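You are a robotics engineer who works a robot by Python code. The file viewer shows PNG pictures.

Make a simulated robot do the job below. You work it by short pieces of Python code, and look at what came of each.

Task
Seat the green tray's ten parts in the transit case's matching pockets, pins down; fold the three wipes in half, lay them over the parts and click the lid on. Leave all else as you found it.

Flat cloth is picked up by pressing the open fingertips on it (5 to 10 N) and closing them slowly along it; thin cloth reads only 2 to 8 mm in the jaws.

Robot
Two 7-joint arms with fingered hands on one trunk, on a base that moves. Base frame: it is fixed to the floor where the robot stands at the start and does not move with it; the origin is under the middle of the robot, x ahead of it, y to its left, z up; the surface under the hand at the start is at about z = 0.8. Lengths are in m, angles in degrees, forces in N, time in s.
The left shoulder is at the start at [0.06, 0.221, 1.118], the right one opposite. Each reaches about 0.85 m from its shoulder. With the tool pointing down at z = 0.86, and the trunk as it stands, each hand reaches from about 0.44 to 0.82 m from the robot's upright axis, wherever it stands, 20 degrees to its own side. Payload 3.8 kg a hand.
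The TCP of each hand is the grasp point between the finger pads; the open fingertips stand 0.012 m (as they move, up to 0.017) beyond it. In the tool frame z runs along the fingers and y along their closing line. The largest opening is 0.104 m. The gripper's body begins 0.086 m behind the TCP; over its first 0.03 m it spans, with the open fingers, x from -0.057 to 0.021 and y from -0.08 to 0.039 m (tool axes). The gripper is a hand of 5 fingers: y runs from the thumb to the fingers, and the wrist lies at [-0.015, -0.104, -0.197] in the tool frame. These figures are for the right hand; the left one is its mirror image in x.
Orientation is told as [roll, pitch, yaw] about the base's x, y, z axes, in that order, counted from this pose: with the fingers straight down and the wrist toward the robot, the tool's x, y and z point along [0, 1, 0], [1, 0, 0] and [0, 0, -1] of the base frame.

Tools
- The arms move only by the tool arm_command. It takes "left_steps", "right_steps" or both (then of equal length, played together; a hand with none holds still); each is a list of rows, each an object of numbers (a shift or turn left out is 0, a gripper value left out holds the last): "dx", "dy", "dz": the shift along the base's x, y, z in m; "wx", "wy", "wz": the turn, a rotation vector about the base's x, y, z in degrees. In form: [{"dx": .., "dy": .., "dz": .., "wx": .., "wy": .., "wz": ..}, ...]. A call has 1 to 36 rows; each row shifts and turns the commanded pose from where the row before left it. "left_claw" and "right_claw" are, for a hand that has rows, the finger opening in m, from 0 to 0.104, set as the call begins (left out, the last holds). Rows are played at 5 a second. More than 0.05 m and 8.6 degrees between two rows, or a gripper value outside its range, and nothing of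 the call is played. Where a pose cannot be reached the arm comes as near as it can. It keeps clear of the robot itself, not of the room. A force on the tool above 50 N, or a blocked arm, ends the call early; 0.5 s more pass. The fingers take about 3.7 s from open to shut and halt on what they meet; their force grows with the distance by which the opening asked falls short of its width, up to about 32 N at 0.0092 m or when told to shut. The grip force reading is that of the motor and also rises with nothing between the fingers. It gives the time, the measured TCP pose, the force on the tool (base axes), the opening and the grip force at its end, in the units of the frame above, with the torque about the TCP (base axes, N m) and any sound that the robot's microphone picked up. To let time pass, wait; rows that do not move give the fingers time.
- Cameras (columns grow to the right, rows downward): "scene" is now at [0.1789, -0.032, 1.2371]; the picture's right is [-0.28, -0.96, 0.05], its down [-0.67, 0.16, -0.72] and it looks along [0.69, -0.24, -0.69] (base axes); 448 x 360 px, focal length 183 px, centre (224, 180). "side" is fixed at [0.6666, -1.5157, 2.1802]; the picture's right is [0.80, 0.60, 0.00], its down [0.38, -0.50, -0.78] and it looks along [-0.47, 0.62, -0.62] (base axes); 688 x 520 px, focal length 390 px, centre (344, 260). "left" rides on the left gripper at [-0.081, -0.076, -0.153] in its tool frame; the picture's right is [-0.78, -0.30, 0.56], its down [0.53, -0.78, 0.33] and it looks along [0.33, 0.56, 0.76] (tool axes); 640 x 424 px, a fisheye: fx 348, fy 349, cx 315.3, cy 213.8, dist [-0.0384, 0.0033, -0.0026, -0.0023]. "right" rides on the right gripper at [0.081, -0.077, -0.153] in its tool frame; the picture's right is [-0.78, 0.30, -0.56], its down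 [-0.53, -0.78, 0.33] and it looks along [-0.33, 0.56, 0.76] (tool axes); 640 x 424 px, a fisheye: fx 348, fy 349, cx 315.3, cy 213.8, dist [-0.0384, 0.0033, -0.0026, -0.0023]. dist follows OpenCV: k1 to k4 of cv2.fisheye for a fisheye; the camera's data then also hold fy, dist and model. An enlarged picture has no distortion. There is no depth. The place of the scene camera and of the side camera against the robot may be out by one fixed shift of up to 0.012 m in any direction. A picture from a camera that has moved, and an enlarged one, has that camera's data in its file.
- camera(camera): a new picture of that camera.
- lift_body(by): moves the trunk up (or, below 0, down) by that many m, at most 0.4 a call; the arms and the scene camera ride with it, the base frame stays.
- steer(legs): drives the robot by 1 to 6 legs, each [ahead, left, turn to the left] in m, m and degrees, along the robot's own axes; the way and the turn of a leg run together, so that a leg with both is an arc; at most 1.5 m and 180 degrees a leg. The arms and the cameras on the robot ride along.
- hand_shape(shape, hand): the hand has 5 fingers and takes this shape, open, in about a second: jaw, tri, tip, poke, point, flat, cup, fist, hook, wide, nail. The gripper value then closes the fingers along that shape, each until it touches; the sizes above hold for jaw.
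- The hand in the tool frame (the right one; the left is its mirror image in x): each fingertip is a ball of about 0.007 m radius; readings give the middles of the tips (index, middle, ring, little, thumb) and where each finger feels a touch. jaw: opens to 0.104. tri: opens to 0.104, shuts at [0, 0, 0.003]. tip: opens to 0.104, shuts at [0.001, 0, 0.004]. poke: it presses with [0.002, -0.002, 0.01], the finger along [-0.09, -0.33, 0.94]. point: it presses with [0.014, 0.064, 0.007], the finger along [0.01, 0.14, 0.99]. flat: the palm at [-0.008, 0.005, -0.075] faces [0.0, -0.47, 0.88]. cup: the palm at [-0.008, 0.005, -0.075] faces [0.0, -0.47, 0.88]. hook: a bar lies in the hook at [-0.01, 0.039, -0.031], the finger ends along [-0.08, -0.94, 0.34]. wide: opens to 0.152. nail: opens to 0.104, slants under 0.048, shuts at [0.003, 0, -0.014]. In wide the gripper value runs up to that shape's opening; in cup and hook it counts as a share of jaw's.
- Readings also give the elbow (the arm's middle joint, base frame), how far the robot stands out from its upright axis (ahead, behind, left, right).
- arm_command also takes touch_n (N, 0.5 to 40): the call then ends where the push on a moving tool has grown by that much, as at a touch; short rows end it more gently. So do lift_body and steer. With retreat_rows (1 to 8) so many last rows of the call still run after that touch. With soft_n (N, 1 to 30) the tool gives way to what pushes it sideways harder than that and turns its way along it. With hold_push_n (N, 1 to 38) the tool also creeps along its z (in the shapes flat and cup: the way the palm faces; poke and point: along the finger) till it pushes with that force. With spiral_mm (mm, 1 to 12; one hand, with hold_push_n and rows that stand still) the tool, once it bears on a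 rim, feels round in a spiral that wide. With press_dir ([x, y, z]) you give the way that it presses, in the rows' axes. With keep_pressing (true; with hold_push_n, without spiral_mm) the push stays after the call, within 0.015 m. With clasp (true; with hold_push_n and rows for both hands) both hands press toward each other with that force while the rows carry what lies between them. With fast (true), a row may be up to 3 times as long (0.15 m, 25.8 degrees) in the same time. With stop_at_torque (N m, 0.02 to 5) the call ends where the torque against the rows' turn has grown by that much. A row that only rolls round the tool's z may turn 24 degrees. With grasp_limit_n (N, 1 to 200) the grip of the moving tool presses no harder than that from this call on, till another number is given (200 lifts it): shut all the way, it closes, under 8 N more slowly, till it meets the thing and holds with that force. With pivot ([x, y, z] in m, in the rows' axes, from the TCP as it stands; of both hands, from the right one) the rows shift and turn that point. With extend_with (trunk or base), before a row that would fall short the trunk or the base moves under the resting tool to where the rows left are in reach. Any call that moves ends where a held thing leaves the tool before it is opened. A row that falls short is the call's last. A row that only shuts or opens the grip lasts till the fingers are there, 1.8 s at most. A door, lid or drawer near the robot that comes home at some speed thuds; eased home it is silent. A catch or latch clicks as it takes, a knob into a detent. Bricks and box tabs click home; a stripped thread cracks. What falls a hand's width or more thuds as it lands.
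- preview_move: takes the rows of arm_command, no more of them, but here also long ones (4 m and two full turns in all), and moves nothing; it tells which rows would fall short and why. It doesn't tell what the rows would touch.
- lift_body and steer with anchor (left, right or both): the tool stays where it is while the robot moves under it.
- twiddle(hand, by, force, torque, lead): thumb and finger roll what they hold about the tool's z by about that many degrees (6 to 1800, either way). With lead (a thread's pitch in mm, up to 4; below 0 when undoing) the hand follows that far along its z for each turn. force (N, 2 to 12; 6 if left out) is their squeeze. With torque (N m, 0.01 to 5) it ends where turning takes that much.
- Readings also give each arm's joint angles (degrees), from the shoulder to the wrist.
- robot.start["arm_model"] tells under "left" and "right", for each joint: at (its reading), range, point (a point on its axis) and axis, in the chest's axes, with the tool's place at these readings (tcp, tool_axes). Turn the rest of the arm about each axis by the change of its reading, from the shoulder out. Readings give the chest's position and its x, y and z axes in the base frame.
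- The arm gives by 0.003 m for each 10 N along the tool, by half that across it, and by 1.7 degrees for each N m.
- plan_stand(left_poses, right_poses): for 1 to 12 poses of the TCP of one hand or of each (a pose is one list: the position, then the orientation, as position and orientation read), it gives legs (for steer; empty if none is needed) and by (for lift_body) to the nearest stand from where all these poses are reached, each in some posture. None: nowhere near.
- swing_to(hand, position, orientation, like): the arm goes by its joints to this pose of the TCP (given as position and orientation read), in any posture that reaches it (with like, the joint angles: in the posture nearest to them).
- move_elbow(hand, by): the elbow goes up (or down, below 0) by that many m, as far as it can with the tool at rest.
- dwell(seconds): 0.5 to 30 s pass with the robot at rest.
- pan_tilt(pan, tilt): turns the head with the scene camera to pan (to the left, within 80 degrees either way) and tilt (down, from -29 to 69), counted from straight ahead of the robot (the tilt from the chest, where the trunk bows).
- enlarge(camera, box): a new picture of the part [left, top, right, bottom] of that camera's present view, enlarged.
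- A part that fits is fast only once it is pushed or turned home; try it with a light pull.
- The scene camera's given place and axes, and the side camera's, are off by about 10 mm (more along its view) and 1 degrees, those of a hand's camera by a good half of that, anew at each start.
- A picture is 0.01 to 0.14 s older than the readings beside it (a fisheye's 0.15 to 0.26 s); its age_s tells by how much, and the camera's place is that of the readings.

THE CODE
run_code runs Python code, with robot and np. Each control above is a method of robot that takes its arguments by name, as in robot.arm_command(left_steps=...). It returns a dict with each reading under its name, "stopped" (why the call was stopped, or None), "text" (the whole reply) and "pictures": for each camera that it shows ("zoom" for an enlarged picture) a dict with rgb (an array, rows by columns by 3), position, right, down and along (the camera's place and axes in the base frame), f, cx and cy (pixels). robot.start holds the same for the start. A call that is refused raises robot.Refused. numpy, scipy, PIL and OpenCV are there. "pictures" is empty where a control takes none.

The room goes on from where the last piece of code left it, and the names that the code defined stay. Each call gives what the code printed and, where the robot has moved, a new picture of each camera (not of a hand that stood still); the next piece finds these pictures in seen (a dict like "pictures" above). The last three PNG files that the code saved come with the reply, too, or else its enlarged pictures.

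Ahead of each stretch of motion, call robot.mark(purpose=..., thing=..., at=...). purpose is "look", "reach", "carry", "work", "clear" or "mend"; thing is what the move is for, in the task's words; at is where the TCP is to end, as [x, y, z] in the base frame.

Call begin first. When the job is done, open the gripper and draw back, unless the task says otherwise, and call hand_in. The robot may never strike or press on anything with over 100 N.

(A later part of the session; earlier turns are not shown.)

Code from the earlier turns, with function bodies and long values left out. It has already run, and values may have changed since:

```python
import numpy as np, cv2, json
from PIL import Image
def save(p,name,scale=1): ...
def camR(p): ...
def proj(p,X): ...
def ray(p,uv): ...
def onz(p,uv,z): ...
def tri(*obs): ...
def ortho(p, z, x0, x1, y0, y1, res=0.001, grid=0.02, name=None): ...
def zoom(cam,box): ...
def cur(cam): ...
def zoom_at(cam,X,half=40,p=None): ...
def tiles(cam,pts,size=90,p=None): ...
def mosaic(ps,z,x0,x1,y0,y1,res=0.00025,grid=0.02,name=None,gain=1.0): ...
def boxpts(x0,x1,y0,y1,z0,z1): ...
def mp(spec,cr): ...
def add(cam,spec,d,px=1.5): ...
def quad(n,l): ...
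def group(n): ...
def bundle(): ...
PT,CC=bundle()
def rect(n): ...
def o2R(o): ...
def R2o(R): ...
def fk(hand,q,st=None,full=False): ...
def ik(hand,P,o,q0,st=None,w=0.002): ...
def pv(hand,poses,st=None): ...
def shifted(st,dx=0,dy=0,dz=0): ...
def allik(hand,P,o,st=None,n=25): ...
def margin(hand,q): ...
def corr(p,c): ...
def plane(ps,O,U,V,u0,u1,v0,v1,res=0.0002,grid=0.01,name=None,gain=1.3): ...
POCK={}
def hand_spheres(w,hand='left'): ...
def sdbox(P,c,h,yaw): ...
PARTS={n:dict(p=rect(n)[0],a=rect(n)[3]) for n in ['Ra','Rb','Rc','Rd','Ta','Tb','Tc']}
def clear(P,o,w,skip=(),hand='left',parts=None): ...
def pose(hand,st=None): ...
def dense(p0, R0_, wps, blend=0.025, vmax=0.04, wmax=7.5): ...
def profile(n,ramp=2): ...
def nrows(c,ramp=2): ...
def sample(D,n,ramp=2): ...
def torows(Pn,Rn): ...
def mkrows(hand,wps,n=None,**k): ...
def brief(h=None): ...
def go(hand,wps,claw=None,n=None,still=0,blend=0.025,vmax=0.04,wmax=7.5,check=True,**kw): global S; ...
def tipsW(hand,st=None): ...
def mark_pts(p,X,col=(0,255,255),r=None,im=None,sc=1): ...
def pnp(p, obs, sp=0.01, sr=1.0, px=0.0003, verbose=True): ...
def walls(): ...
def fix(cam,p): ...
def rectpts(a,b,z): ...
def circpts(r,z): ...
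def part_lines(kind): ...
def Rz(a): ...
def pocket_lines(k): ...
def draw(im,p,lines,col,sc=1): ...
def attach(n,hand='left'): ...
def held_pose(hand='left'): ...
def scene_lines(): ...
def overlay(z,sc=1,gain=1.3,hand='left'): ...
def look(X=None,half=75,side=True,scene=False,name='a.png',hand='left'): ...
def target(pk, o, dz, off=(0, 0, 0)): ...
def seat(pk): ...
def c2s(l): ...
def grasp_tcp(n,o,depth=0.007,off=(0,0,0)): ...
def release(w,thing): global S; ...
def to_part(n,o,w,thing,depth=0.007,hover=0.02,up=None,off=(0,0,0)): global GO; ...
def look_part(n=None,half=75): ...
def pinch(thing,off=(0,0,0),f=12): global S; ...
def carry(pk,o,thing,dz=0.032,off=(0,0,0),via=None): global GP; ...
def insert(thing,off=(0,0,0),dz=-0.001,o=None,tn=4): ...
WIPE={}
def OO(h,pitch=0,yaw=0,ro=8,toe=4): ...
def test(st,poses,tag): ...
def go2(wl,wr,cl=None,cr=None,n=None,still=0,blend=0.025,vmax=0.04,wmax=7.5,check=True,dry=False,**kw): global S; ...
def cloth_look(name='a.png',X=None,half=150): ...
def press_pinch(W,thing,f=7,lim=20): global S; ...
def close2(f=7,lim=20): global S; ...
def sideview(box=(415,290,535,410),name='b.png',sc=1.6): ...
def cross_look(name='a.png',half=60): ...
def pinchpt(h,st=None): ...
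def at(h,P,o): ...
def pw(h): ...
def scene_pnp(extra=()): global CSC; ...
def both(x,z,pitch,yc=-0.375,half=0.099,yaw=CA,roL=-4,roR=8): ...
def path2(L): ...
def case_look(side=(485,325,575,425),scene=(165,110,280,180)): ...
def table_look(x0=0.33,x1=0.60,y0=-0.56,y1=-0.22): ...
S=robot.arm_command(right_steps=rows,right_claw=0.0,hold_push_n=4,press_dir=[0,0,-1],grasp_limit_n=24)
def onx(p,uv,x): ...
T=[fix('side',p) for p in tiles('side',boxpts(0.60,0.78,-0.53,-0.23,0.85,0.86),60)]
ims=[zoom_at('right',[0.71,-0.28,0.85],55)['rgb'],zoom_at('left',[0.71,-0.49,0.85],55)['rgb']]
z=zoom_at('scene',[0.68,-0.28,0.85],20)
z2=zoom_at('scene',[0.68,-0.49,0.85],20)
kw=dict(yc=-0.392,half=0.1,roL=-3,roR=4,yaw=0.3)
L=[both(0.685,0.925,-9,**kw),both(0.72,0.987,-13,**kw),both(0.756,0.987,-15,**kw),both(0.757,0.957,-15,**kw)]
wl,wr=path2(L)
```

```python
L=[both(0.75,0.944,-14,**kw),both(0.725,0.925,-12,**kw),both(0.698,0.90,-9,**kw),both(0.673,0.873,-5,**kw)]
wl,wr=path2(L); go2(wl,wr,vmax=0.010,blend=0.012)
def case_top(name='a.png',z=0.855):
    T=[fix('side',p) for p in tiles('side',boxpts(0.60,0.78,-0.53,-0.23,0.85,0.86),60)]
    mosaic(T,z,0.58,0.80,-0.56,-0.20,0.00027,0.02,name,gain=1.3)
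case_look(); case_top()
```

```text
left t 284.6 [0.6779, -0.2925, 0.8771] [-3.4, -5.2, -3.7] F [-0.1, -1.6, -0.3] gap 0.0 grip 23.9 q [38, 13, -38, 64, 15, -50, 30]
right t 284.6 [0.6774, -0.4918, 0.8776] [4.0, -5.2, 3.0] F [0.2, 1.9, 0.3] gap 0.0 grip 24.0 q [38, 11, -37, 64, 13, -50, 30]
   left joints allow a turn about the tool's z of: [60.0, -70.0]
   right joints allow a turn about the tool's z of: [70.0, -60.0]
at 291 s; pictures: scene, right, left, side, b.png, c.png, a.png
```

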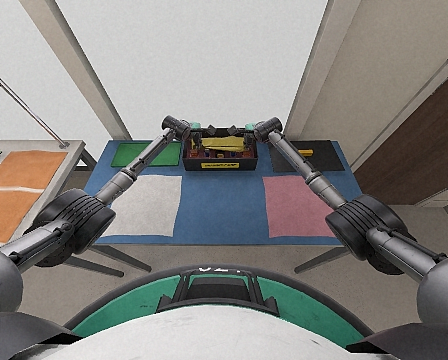

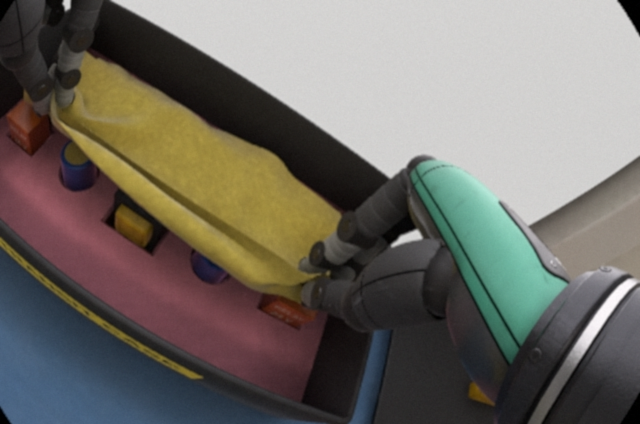

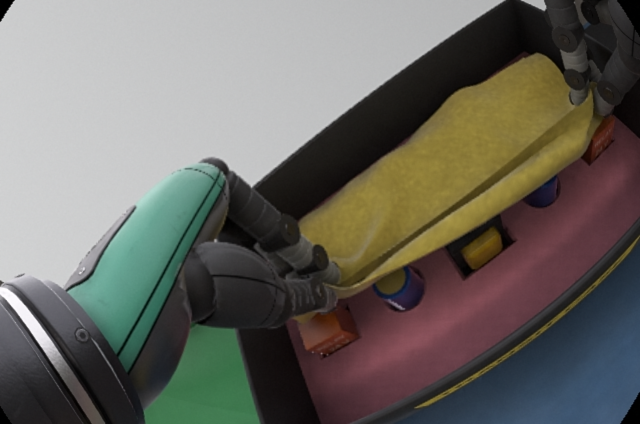

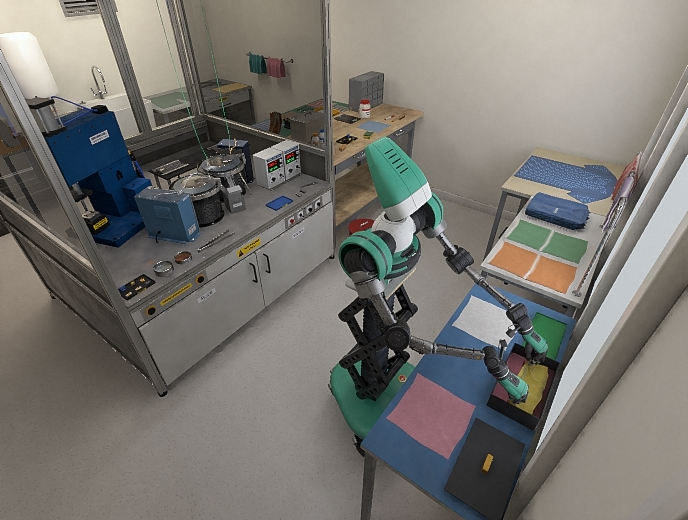

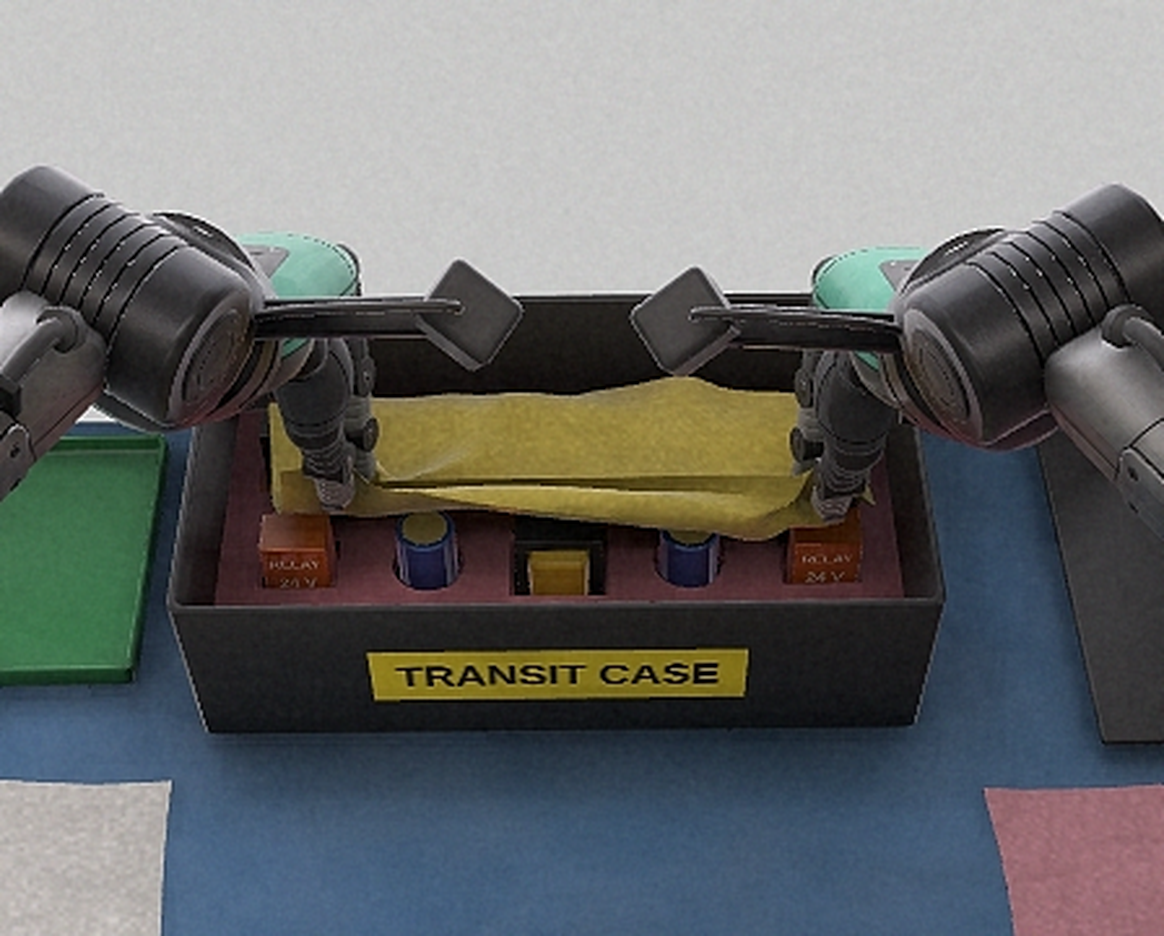

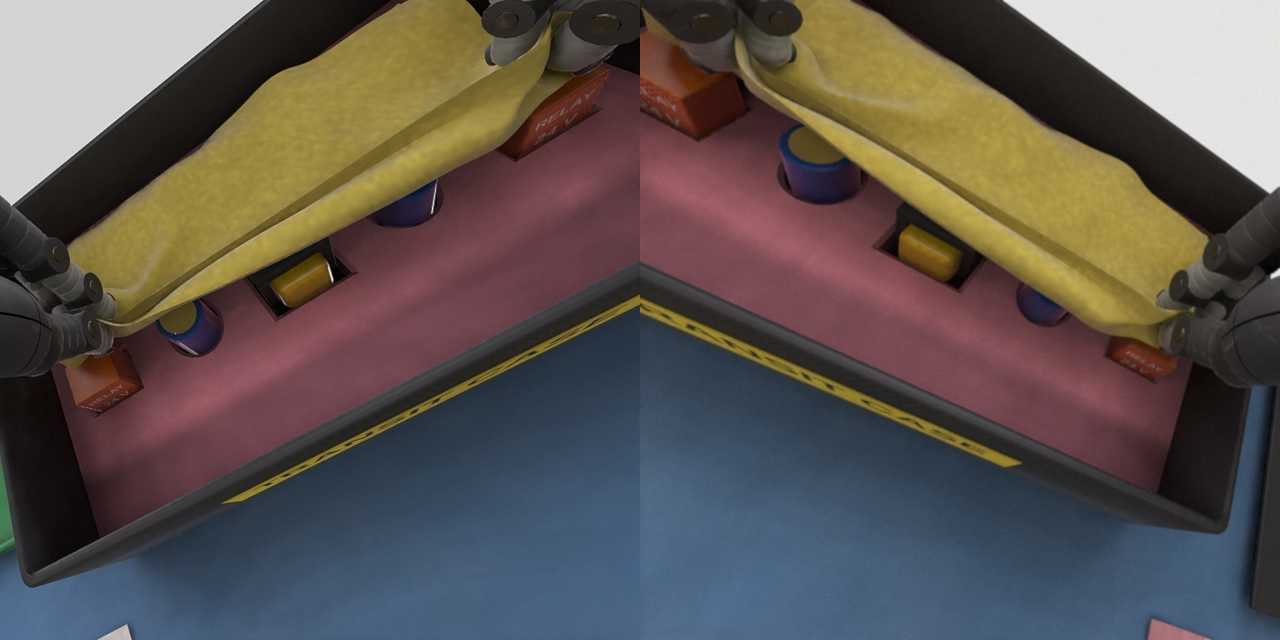

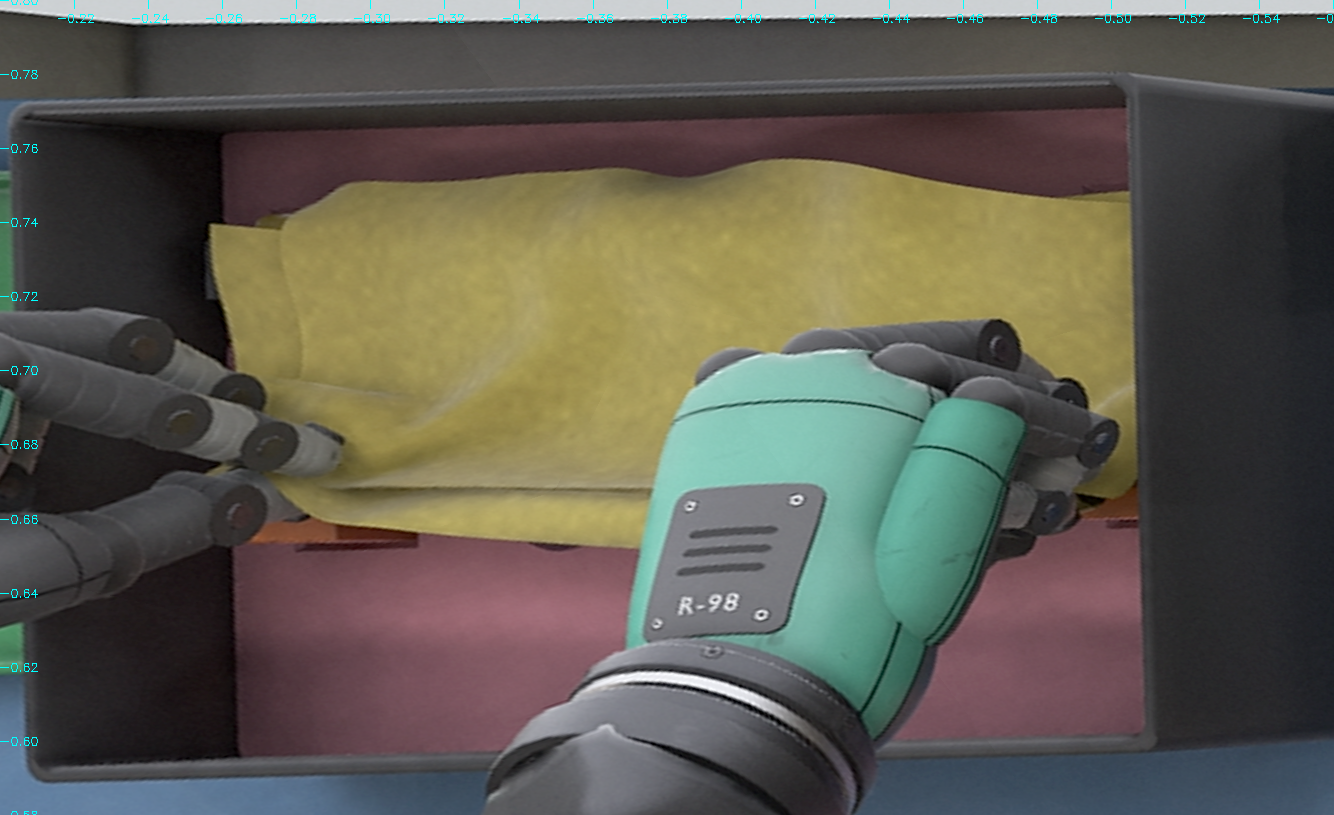

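```python
robot.mark(purpose='clear',thing='let go of the yellow wipe',at=[0.655,-0.392,0.93])
kw2=dict(yc=-0.392,half=0.099,roL=-3,roR=4,yaw=0.8)
wl,wr=path2([both(0.666,0.870,-4,**kw2)]); go2(wl,wr,n=2)
wl,wr=path2([both(0.661,0.870,-4,**kw2)]); go2(wl,wr,n=5,cl=0.028,cr=0.028)
wl,wr=path2([both(0.657,0.89,-4,**kw2),both(0.655,0.925,-4,**kw2)]); go2(wl,wr,vmax=0.012)
case_look(); case_top()
```

```text
left t 291.7 [0.6702, -0.2931, 0.8745] [-2.7, -3.9, -3.2] F [-0.1, -0.7, -0.3] gap 0.0 grip 24.3 q [37, 13, -38, 66, 14, -52, 30]
right t 291.7 [0.67, -0.4911, 0.874] [4.0, -3.9, 3.8] F [0.1, 0.9, 0.3] gap 0.0 grip 24.5 q [37, 12, -38, 64, 14, -51, 29]
   left joints allow a turn about the tool's z of: [60.0, -70.0]
   right joints allow a turn about the tool's z of: [70.0, -60.0]
left t 293.7 [0.6653, -0.2938, 0.8747] [-2.7, -3.9, -3.2] F [-0.2, 0.4, -0.1] gap 0.0311 grip 0.0 q [36, 14, -38, 67, 13, -52, 31]
right t 293.7 [0.6657, -0.4907, 0.8738] [4.0, -4.0, 3.8] F [0.2, 0.0, 0.1] gap 0.0294 grip 0.0 q [36, 12, -38, 66, 14, -51, 30]
   left joints allow a turn about the tool's z of: [70.0, -70.0]
   right joints allow a turn about the tool's z of: [70.0, -60.0]
left t 295.5 [0.6585, -0.2939, 0.9299] [-3.2, -3.9, -3.1] F [-0.1, 0.4, -0.4] gap 0.0311 grip 0.0 q [36, 16, -36, 78, 15, -62, 31]
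right t 295.5 [0.6597, -0.4905, 0.9296] [4.1, -4.0, 3.8] F [0.1, 0.0, 0.3] gap 0.0294 grip 0.0 q [37, 16, -37, 76, 16, -60, 31]
   left joints allow a turn about the tool's z of: [80.0, -90.0]
   right joints allow a turn about the tool's z of: [80.0, -80.0]
at 296 s; pictures: scene, right, left, side, b.png, c.png, a.png
```

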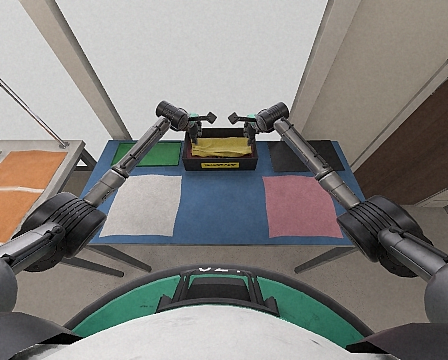

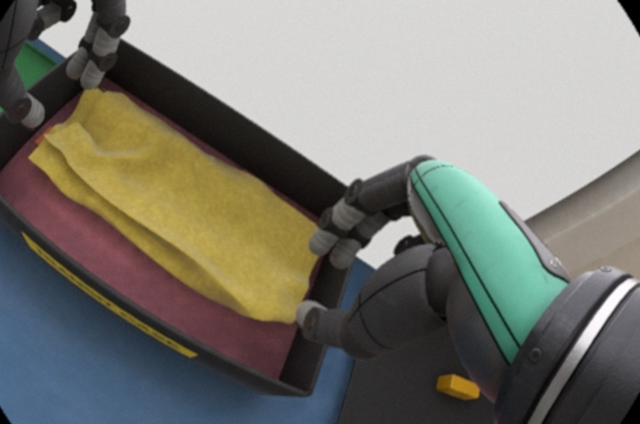

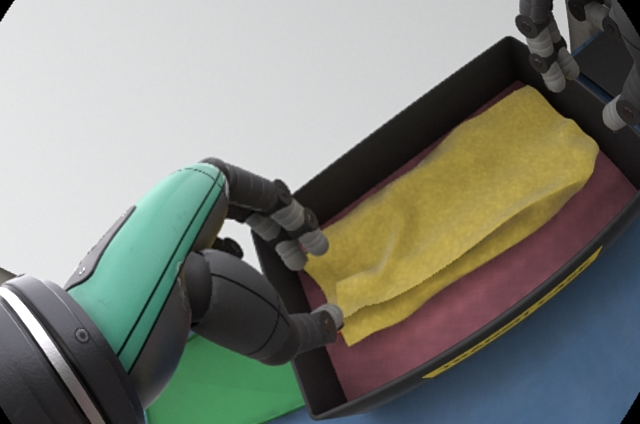

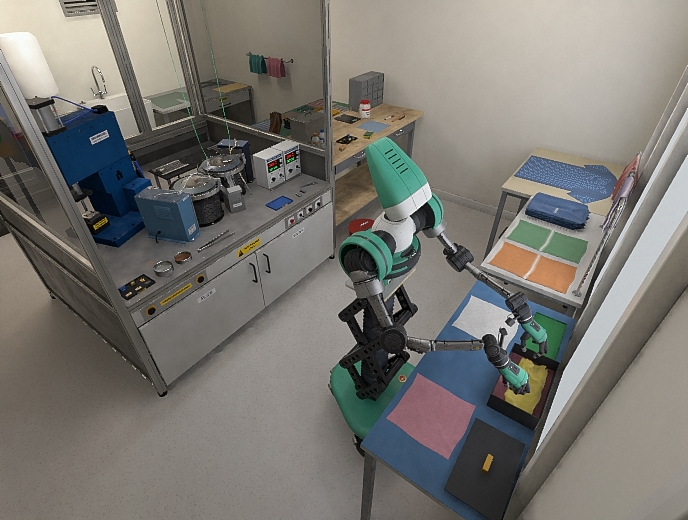

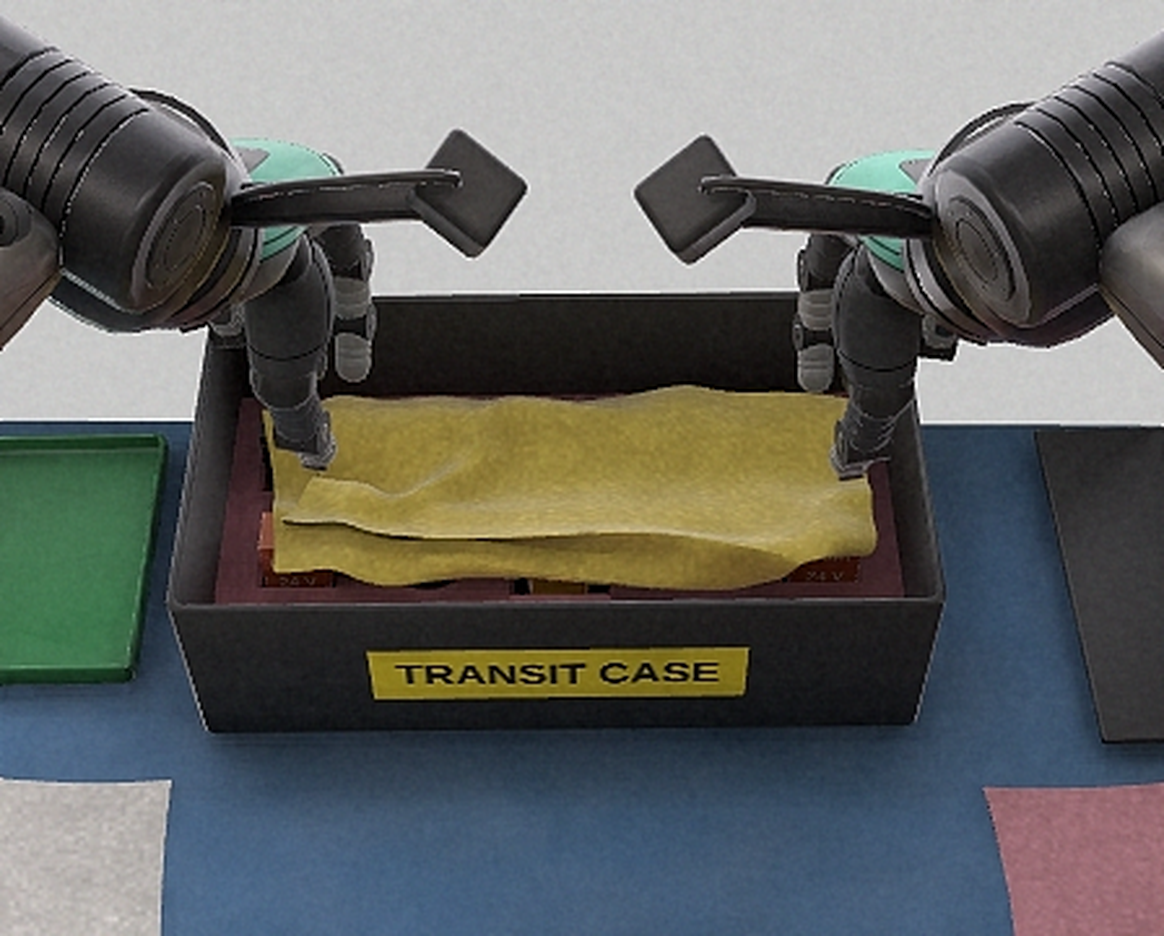

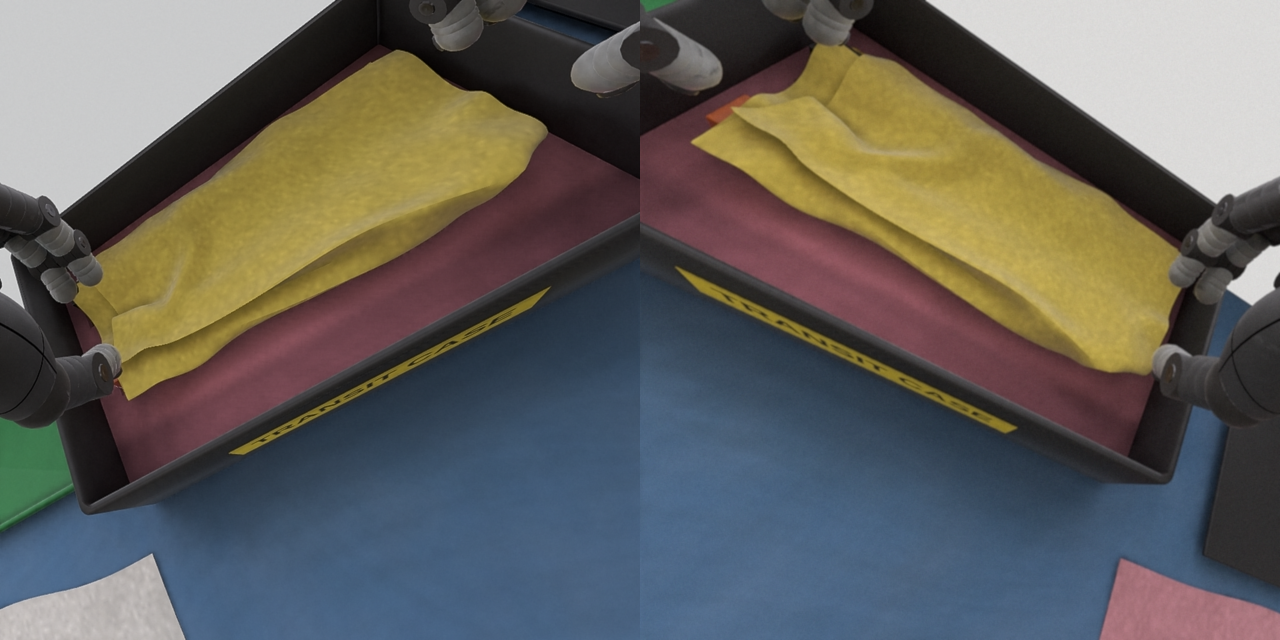

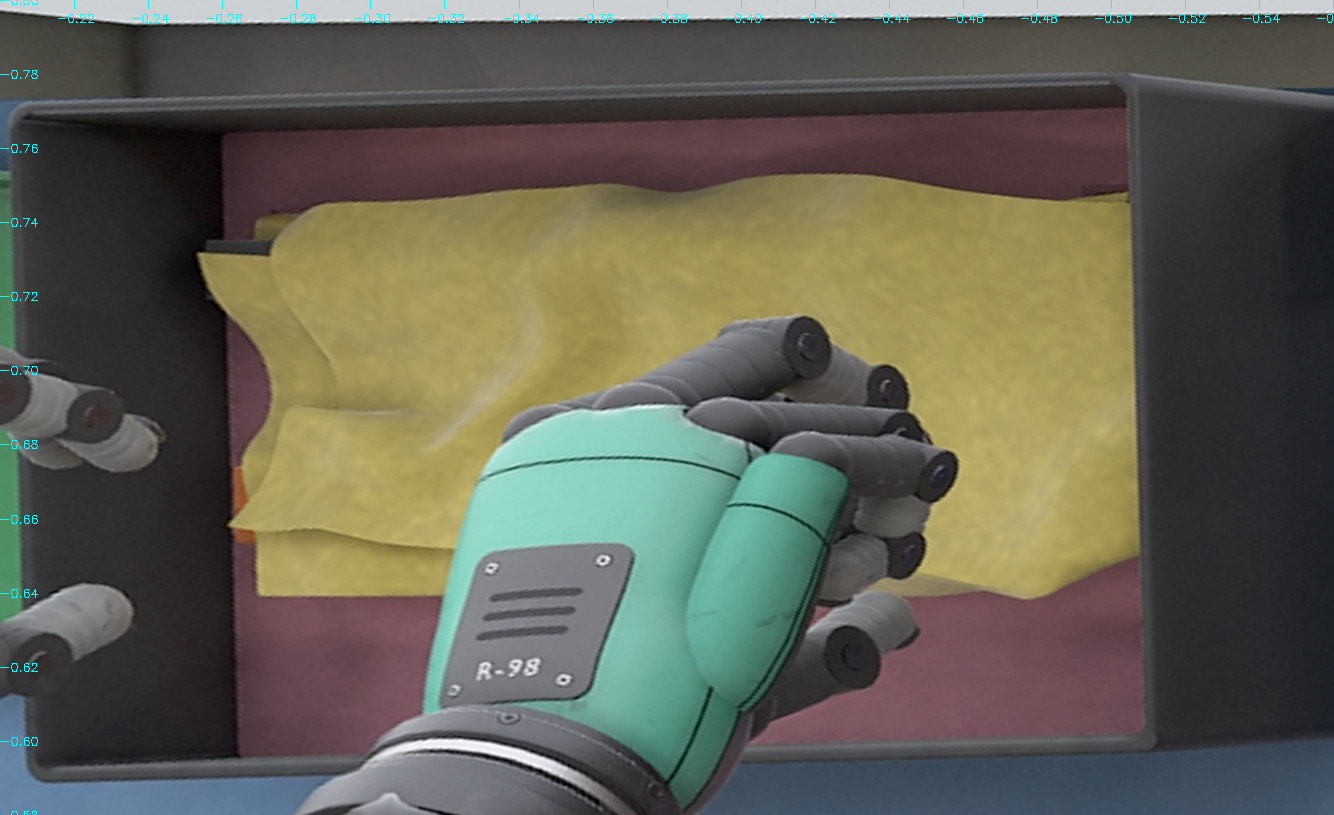

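```python
T=[fix('side',p) for p in tiles('side',boxpts(0.29,0.59,-0.25,0.05,0.8,0.81),75)]
mosaic(T,0.802,0.29,0.59,-0.26,0.06,0.0003,0.02,'a.png',gain=1.0)
print([PT['w%d'%i].round(4) for i in range(4)],WIPE)
W=WIPE['w']
oL=[0,-0.8,W['yaw']-4]; oR=[0,-0.8,W['yaw']+4]
wl=[([0.60,-0.24,0.945],[-2,-3,-3]),([0.47,-0.04,0.90],oL),(W['L']+[0,0,0.03],oL)]
wr=[([0.60,-0.44,0.945],[2,-3,4]),([0.47,-0.24,0.90],oR),(W['R']+[0,0,0.03],oR)]
print(W['L'])
go2(wl,wr,dry=True)
print({h:[j['range'] for j in robot.start['arm_model'][h]['joints']] if isinstance(robot.start['arm_model'][h],dict) and 'joints' in robot.start['arm_model'][h] else robot.start['arm_model'][h] for h in ['right']})
```

```text
[array([0.5613, 0.0246, 0.8015]), array([ 0.5682, -0.2247,  0.8015]), array([ 0.3157, -0.2285,  0.8015]), array([0.3091, 0.0204, 0.8015])] {'w': {'L': array([ 0.4359, -0.0015,  0.8015]), 'R': array([ 0.4413, -0.2046,  0.8015]), 'yaw': np.float64(1.5419045766179134)}, 'y': {'L': array([ 0.4436, -0.2911,  0.8015]), 'R': array([ 0.4383, -0.4942,  0.8015]), 'yaw': np.float64(-1.4881959994528224)}, 'p': {'L': array([ 0.4425, -0.581 ,  0.8016]), 'R': array([ 0.4444, -0.7847,  0.8015]), 'yaw': np.float64(0.533084040820012)}}
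[ 0.4359 -0.0015  0.8015]
13 every row is in reach
left fingertips at the last pose, as now bent (base frame): [[0.456, -0.011, 0.827], [0.457, 0.006, 0.827], [0.429, 0.024, 0.886], [0.427, 0.036, 0.893], [0.413, -0.001, 0.828]]
right fingertips at the last pose, as now bent (base frame): [[0.461, -0.194, 0.828], [0.463, -0.211, 0.828], [0.436, -0.23, 0.888], [0.435, -0.242, 0.893], [0.419, -0.206, 0.828]]
{'right': {'at': [30.36, 146.76, -59.75, 126.23, -3.23, 16.89, 117.66], 'range': [[-66.0, 170.0], [-23.0, 147.0], [-147.0, 147.0], [2.0, 144.0], [-164.0, 164.0], [-115.0, 115.0], [-172.0, 172.0]], 'point': [[0.0397, -0.1519, 0.0002], [0.0397, -0.2209, 0.0003], [0.0027, -0.269, 0.0635], [-0.0639, -0.4024, 0.2065], [0.0211, -0.4552, 0.1632], [0.1982, -0.513, 0.0404], [0.2385, -0.5131, 0.003]], 'axis': [[0.0, -1.0, 0.0001], [-0.8628, 0.0, -0.5056], [-0.4229, -0.548, 0.7217], [0.6056, 0.4215, 0.675], [0.7937, -0.259, -0.5505], [0.6015, 0.4697, 0.6462], [0.7329, -0.0026, -0.6803]], 'slides': [False, False, False, False, False, False, False], 'tcp': [0.3356, -0.4988, -0.1354], 'tool_axes': [[-0.0023, 1.0, -0.0063], [0.9844, 0.0034, 0.1759], [0.1759, -0.0058, -0.9844]]}}
at 296 s; pictures: scene, side, a.png
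```

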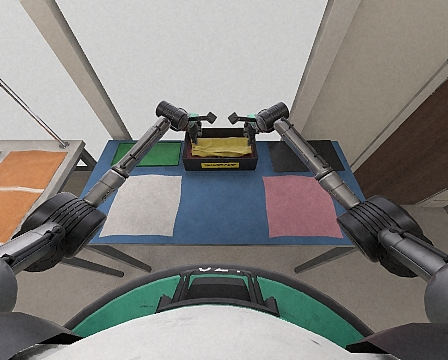

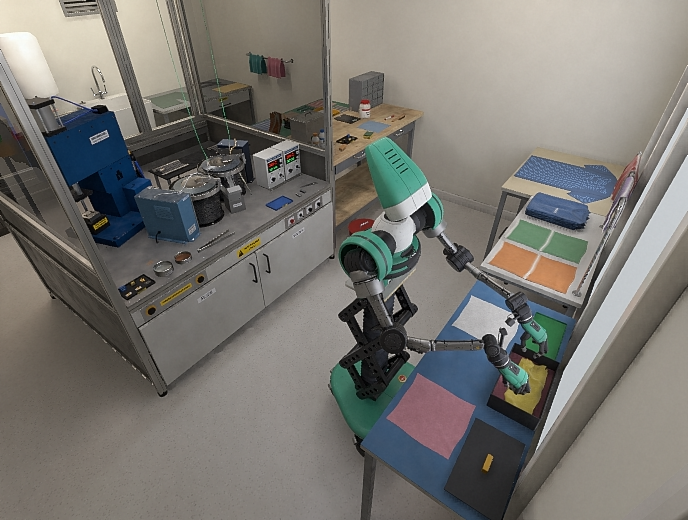

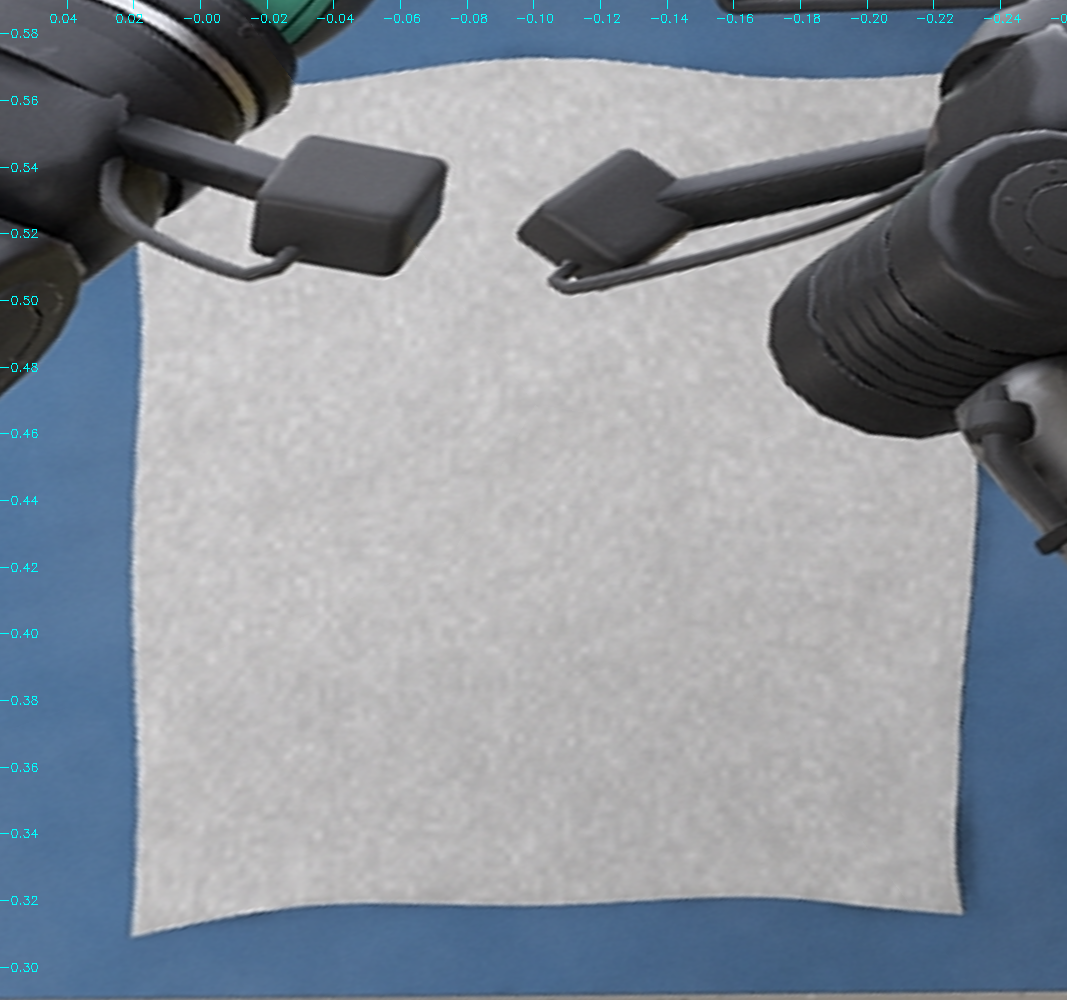

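```python
W={'L':np.array([0.4385,-0.005,0.8015]),'R':np.array([0.4425,-0.207,0.8015]),'yaw':1.2}
oL=[0,-0.8,W['yaw']-5]; oR=[0,-0.8,W['yaw']+5]
wl=[([0.60,-0.24,0.945],[-2,-3,-4]),([0.465,-0.035,0.90],oL),(W['L']+[0,0,0.024],oL)]
wr=[([0.60,-0.44,0.945],[2,-3,5]),([0.468,-0.237,0.90],oR),(W['R']+[0,0,0.024],oR)]
robot.mark(purpose='reach',thing='white wipe, both ends of its middle line',at=list(W['L']+[0,0,0.024]))
go2(wl,wr,vmax=0.035)
table_look(0.29,0.59,-0.27,0.07); cloth_look('b.png'); case_top('c.png')
print(S['left_fingertips'],S['right_fingertips'])
```

```text
left t 298.7 [0.4385, -0.0053, 0.8247] [-0.3, -1.0, -3.9] F [-0.1, 0.4, -0.3] gap 0.0311 grip 0.0 q [-20, 62, -10, 102, 40, -30, 24]
right t 298.7 [0.4425, -0.2062, 0.8254] [0.2, -0.9, 6.6] F [0.2, 0.1, 0.1] gap 0.0294 grip 0.1 q [41, -9, -86, 66, 2, -71, 80]
   left joints allow a turn about the tool's z of: [10.0, -220.0]
   right joints allow a turn about the tool's z of: [10.0, -70.0]
[[-0.008, 0.0211, 0.0044], [0.009, 0.0204, 0.0038], [0.0242, -0.007, -0.0554], [0.0371, -0.0096, -0.0623], [-0.0003, -0.0233, 0.0017]] [[0.0077, 0.0214, 0.0037], [-0.009, 0.0207, 0.0036], [-0.025, -0.0071, -0.0563], [-0.037, -0.0091, -0.0608], [-0.0006, -0.0225, 0.003]]
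at 299 s; pictures: scene, right, left, side, a.png, b.png, c.png
```

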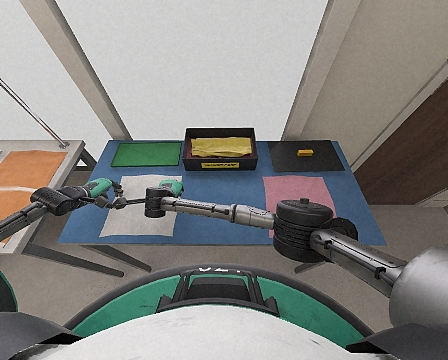

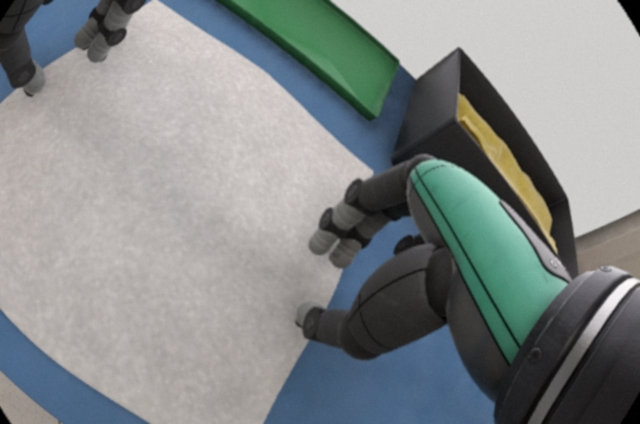

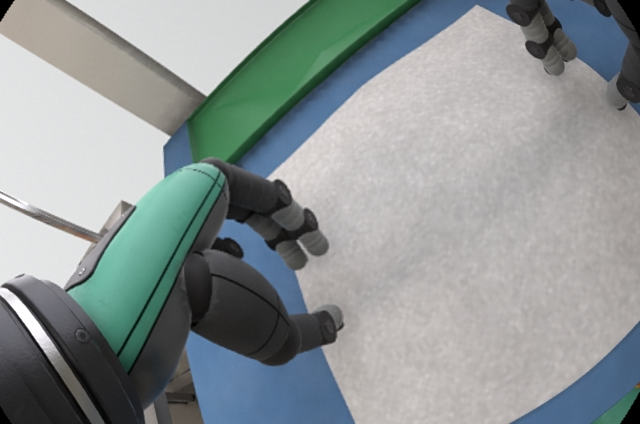

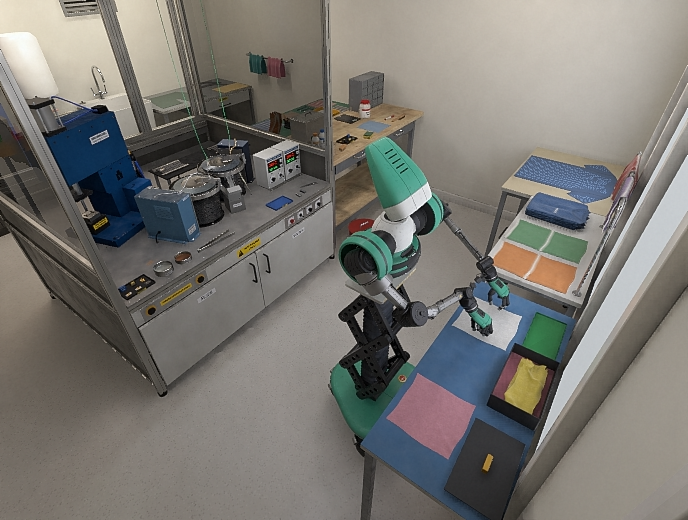

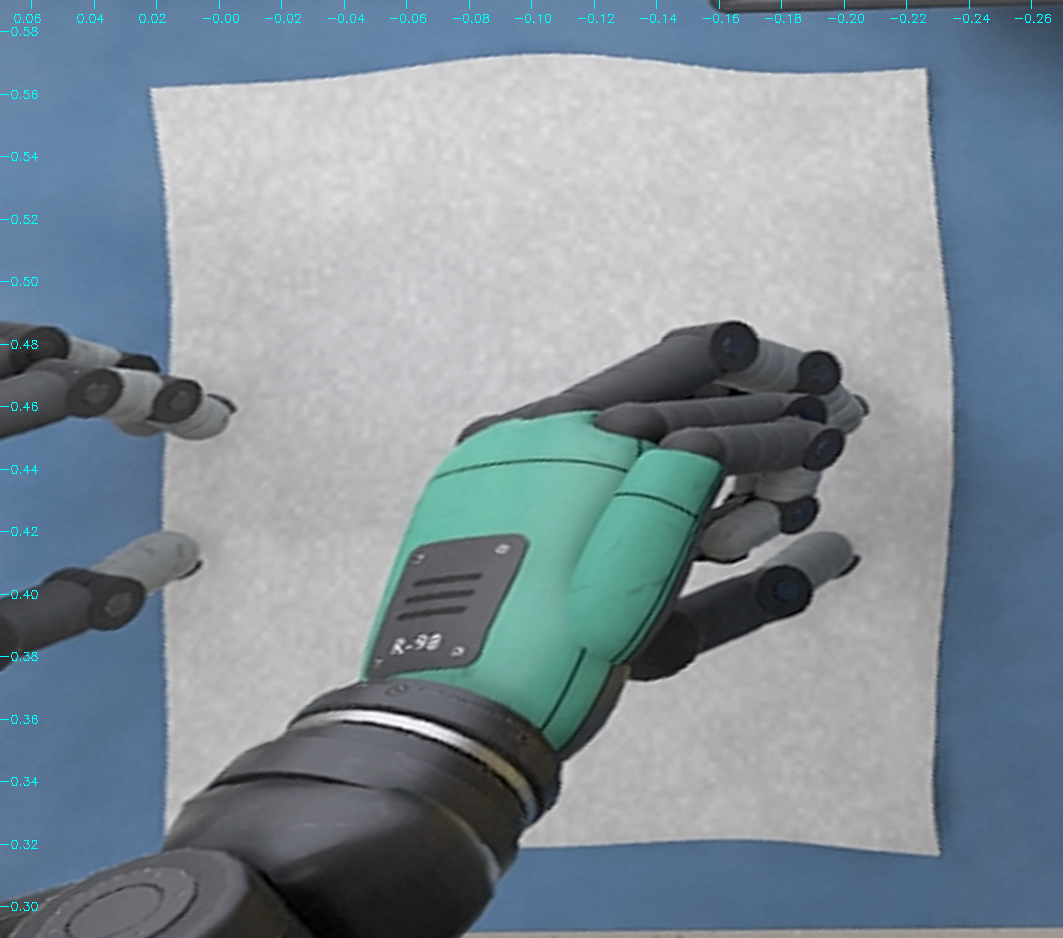

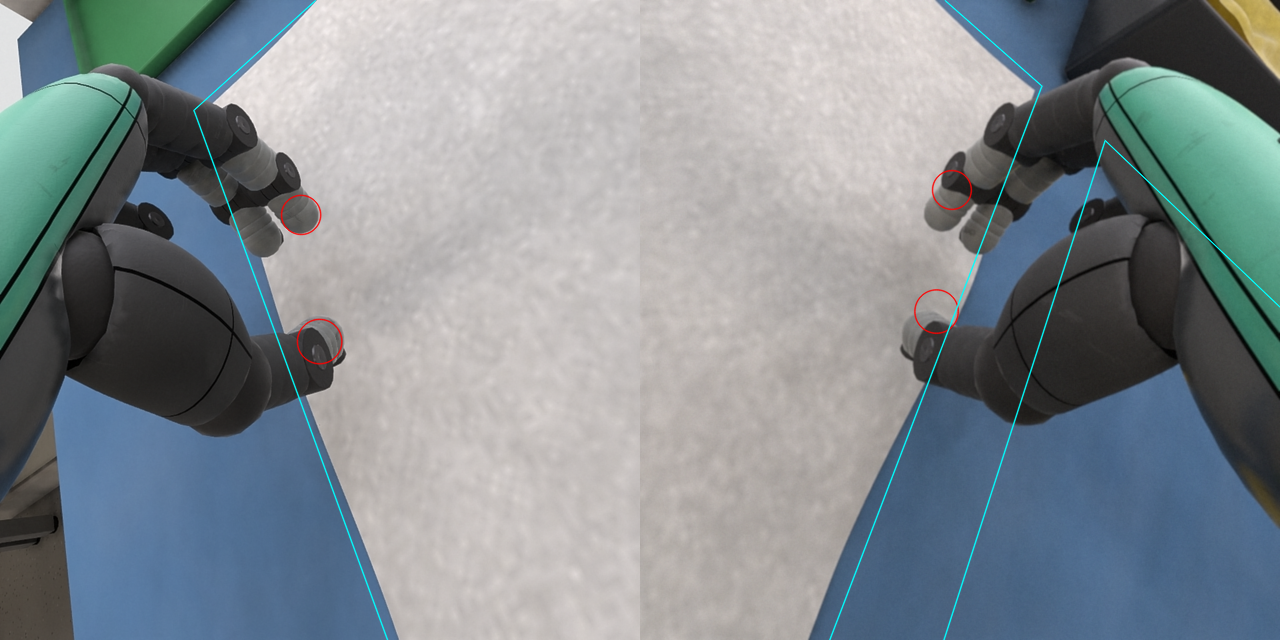

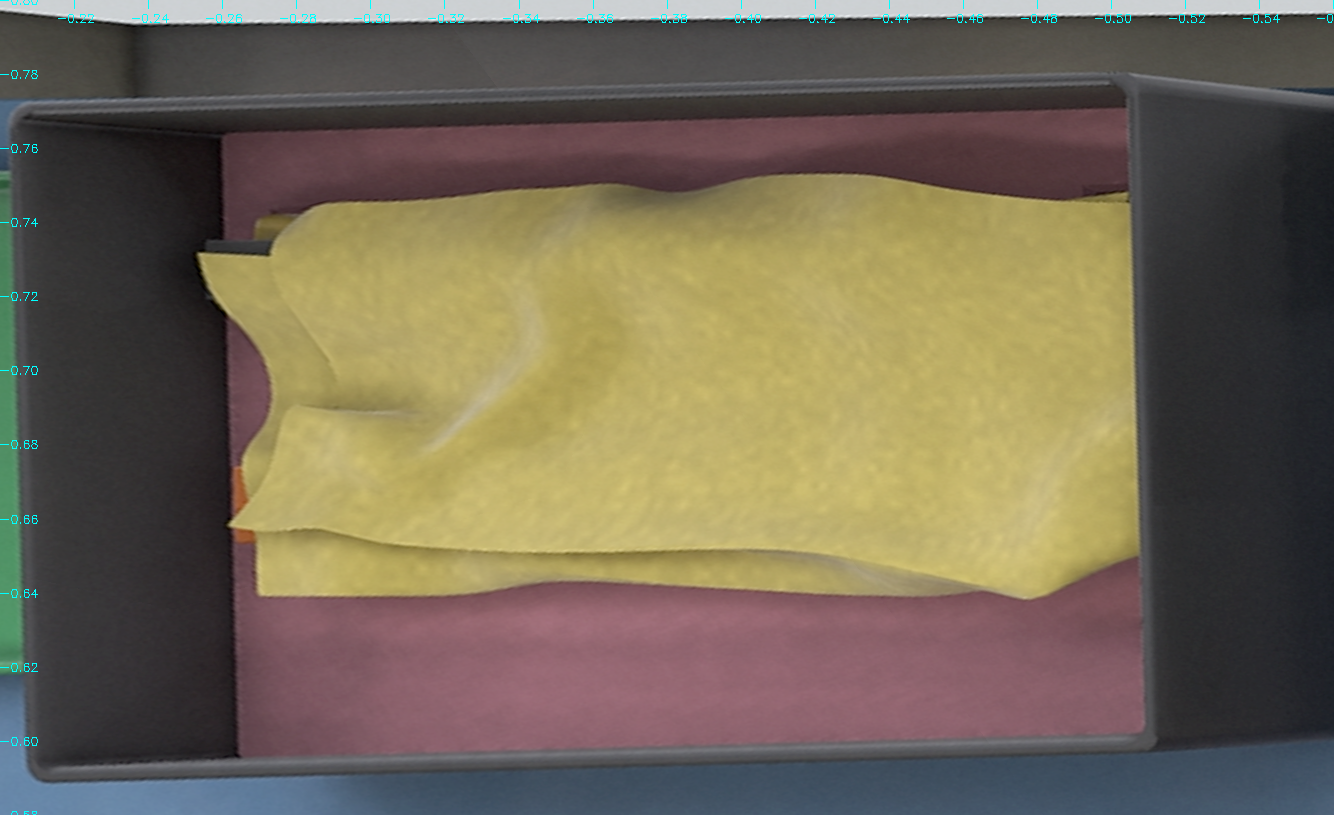

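```python
robot.mark(purpose='work',thing='pinch up the white wipe along its middle line',at=[0.44,-0.005,0.815])
a={'left_steps':mkrows('left',[([0.440,-0.005,0.8155],oL)],n=3)[0]+[{'dx':0.}]*4,'right_steps':mkrows('right',[([0.446,-0.207,0.8155],oR)],n=3)[0]+[{'dx':0.}]*4}
S=robot.arm_command(**a,hold_push_n=7,press_dir=[0,0,-1]); brief(); print(S['left_ft_torque'],S['right_ft_torque'])
cross_look('b.png',55); table_look(0.29,0.59,-0.27,0.07)
```

```text
left t 300.6 [0.4399, -0.0059, 0.8115] [0.1, -0.5, -3.9] F [-1.9, 0.3, 6.0] gap 0.0269 grip 0.1 q [-17, 60, -13, 99, 39, -30, 22]
right t 300.6 [0.4453, -0.2071, 0.812] [-0.1, -0.7, 6.1] F [-0.3, 0.0, 4.7] gap 0.0221 grip 1.6 q [40, -11, -86, 62, 2, -69, 81]
   left_touch: [-, -, -, -, [-0.0044, -0.0272, 0.0124]]
   left joints allow a turn about the tool's z of: [10.0, -210.0]
   right joints allow a turn about the tool's z of: [0.0, -70.0]
[-0.12, 0.09, -0.01] [0.04, -0.01, -0.01]
at 301 s; pictures: scene, right, left, side, b.png, a.png
```

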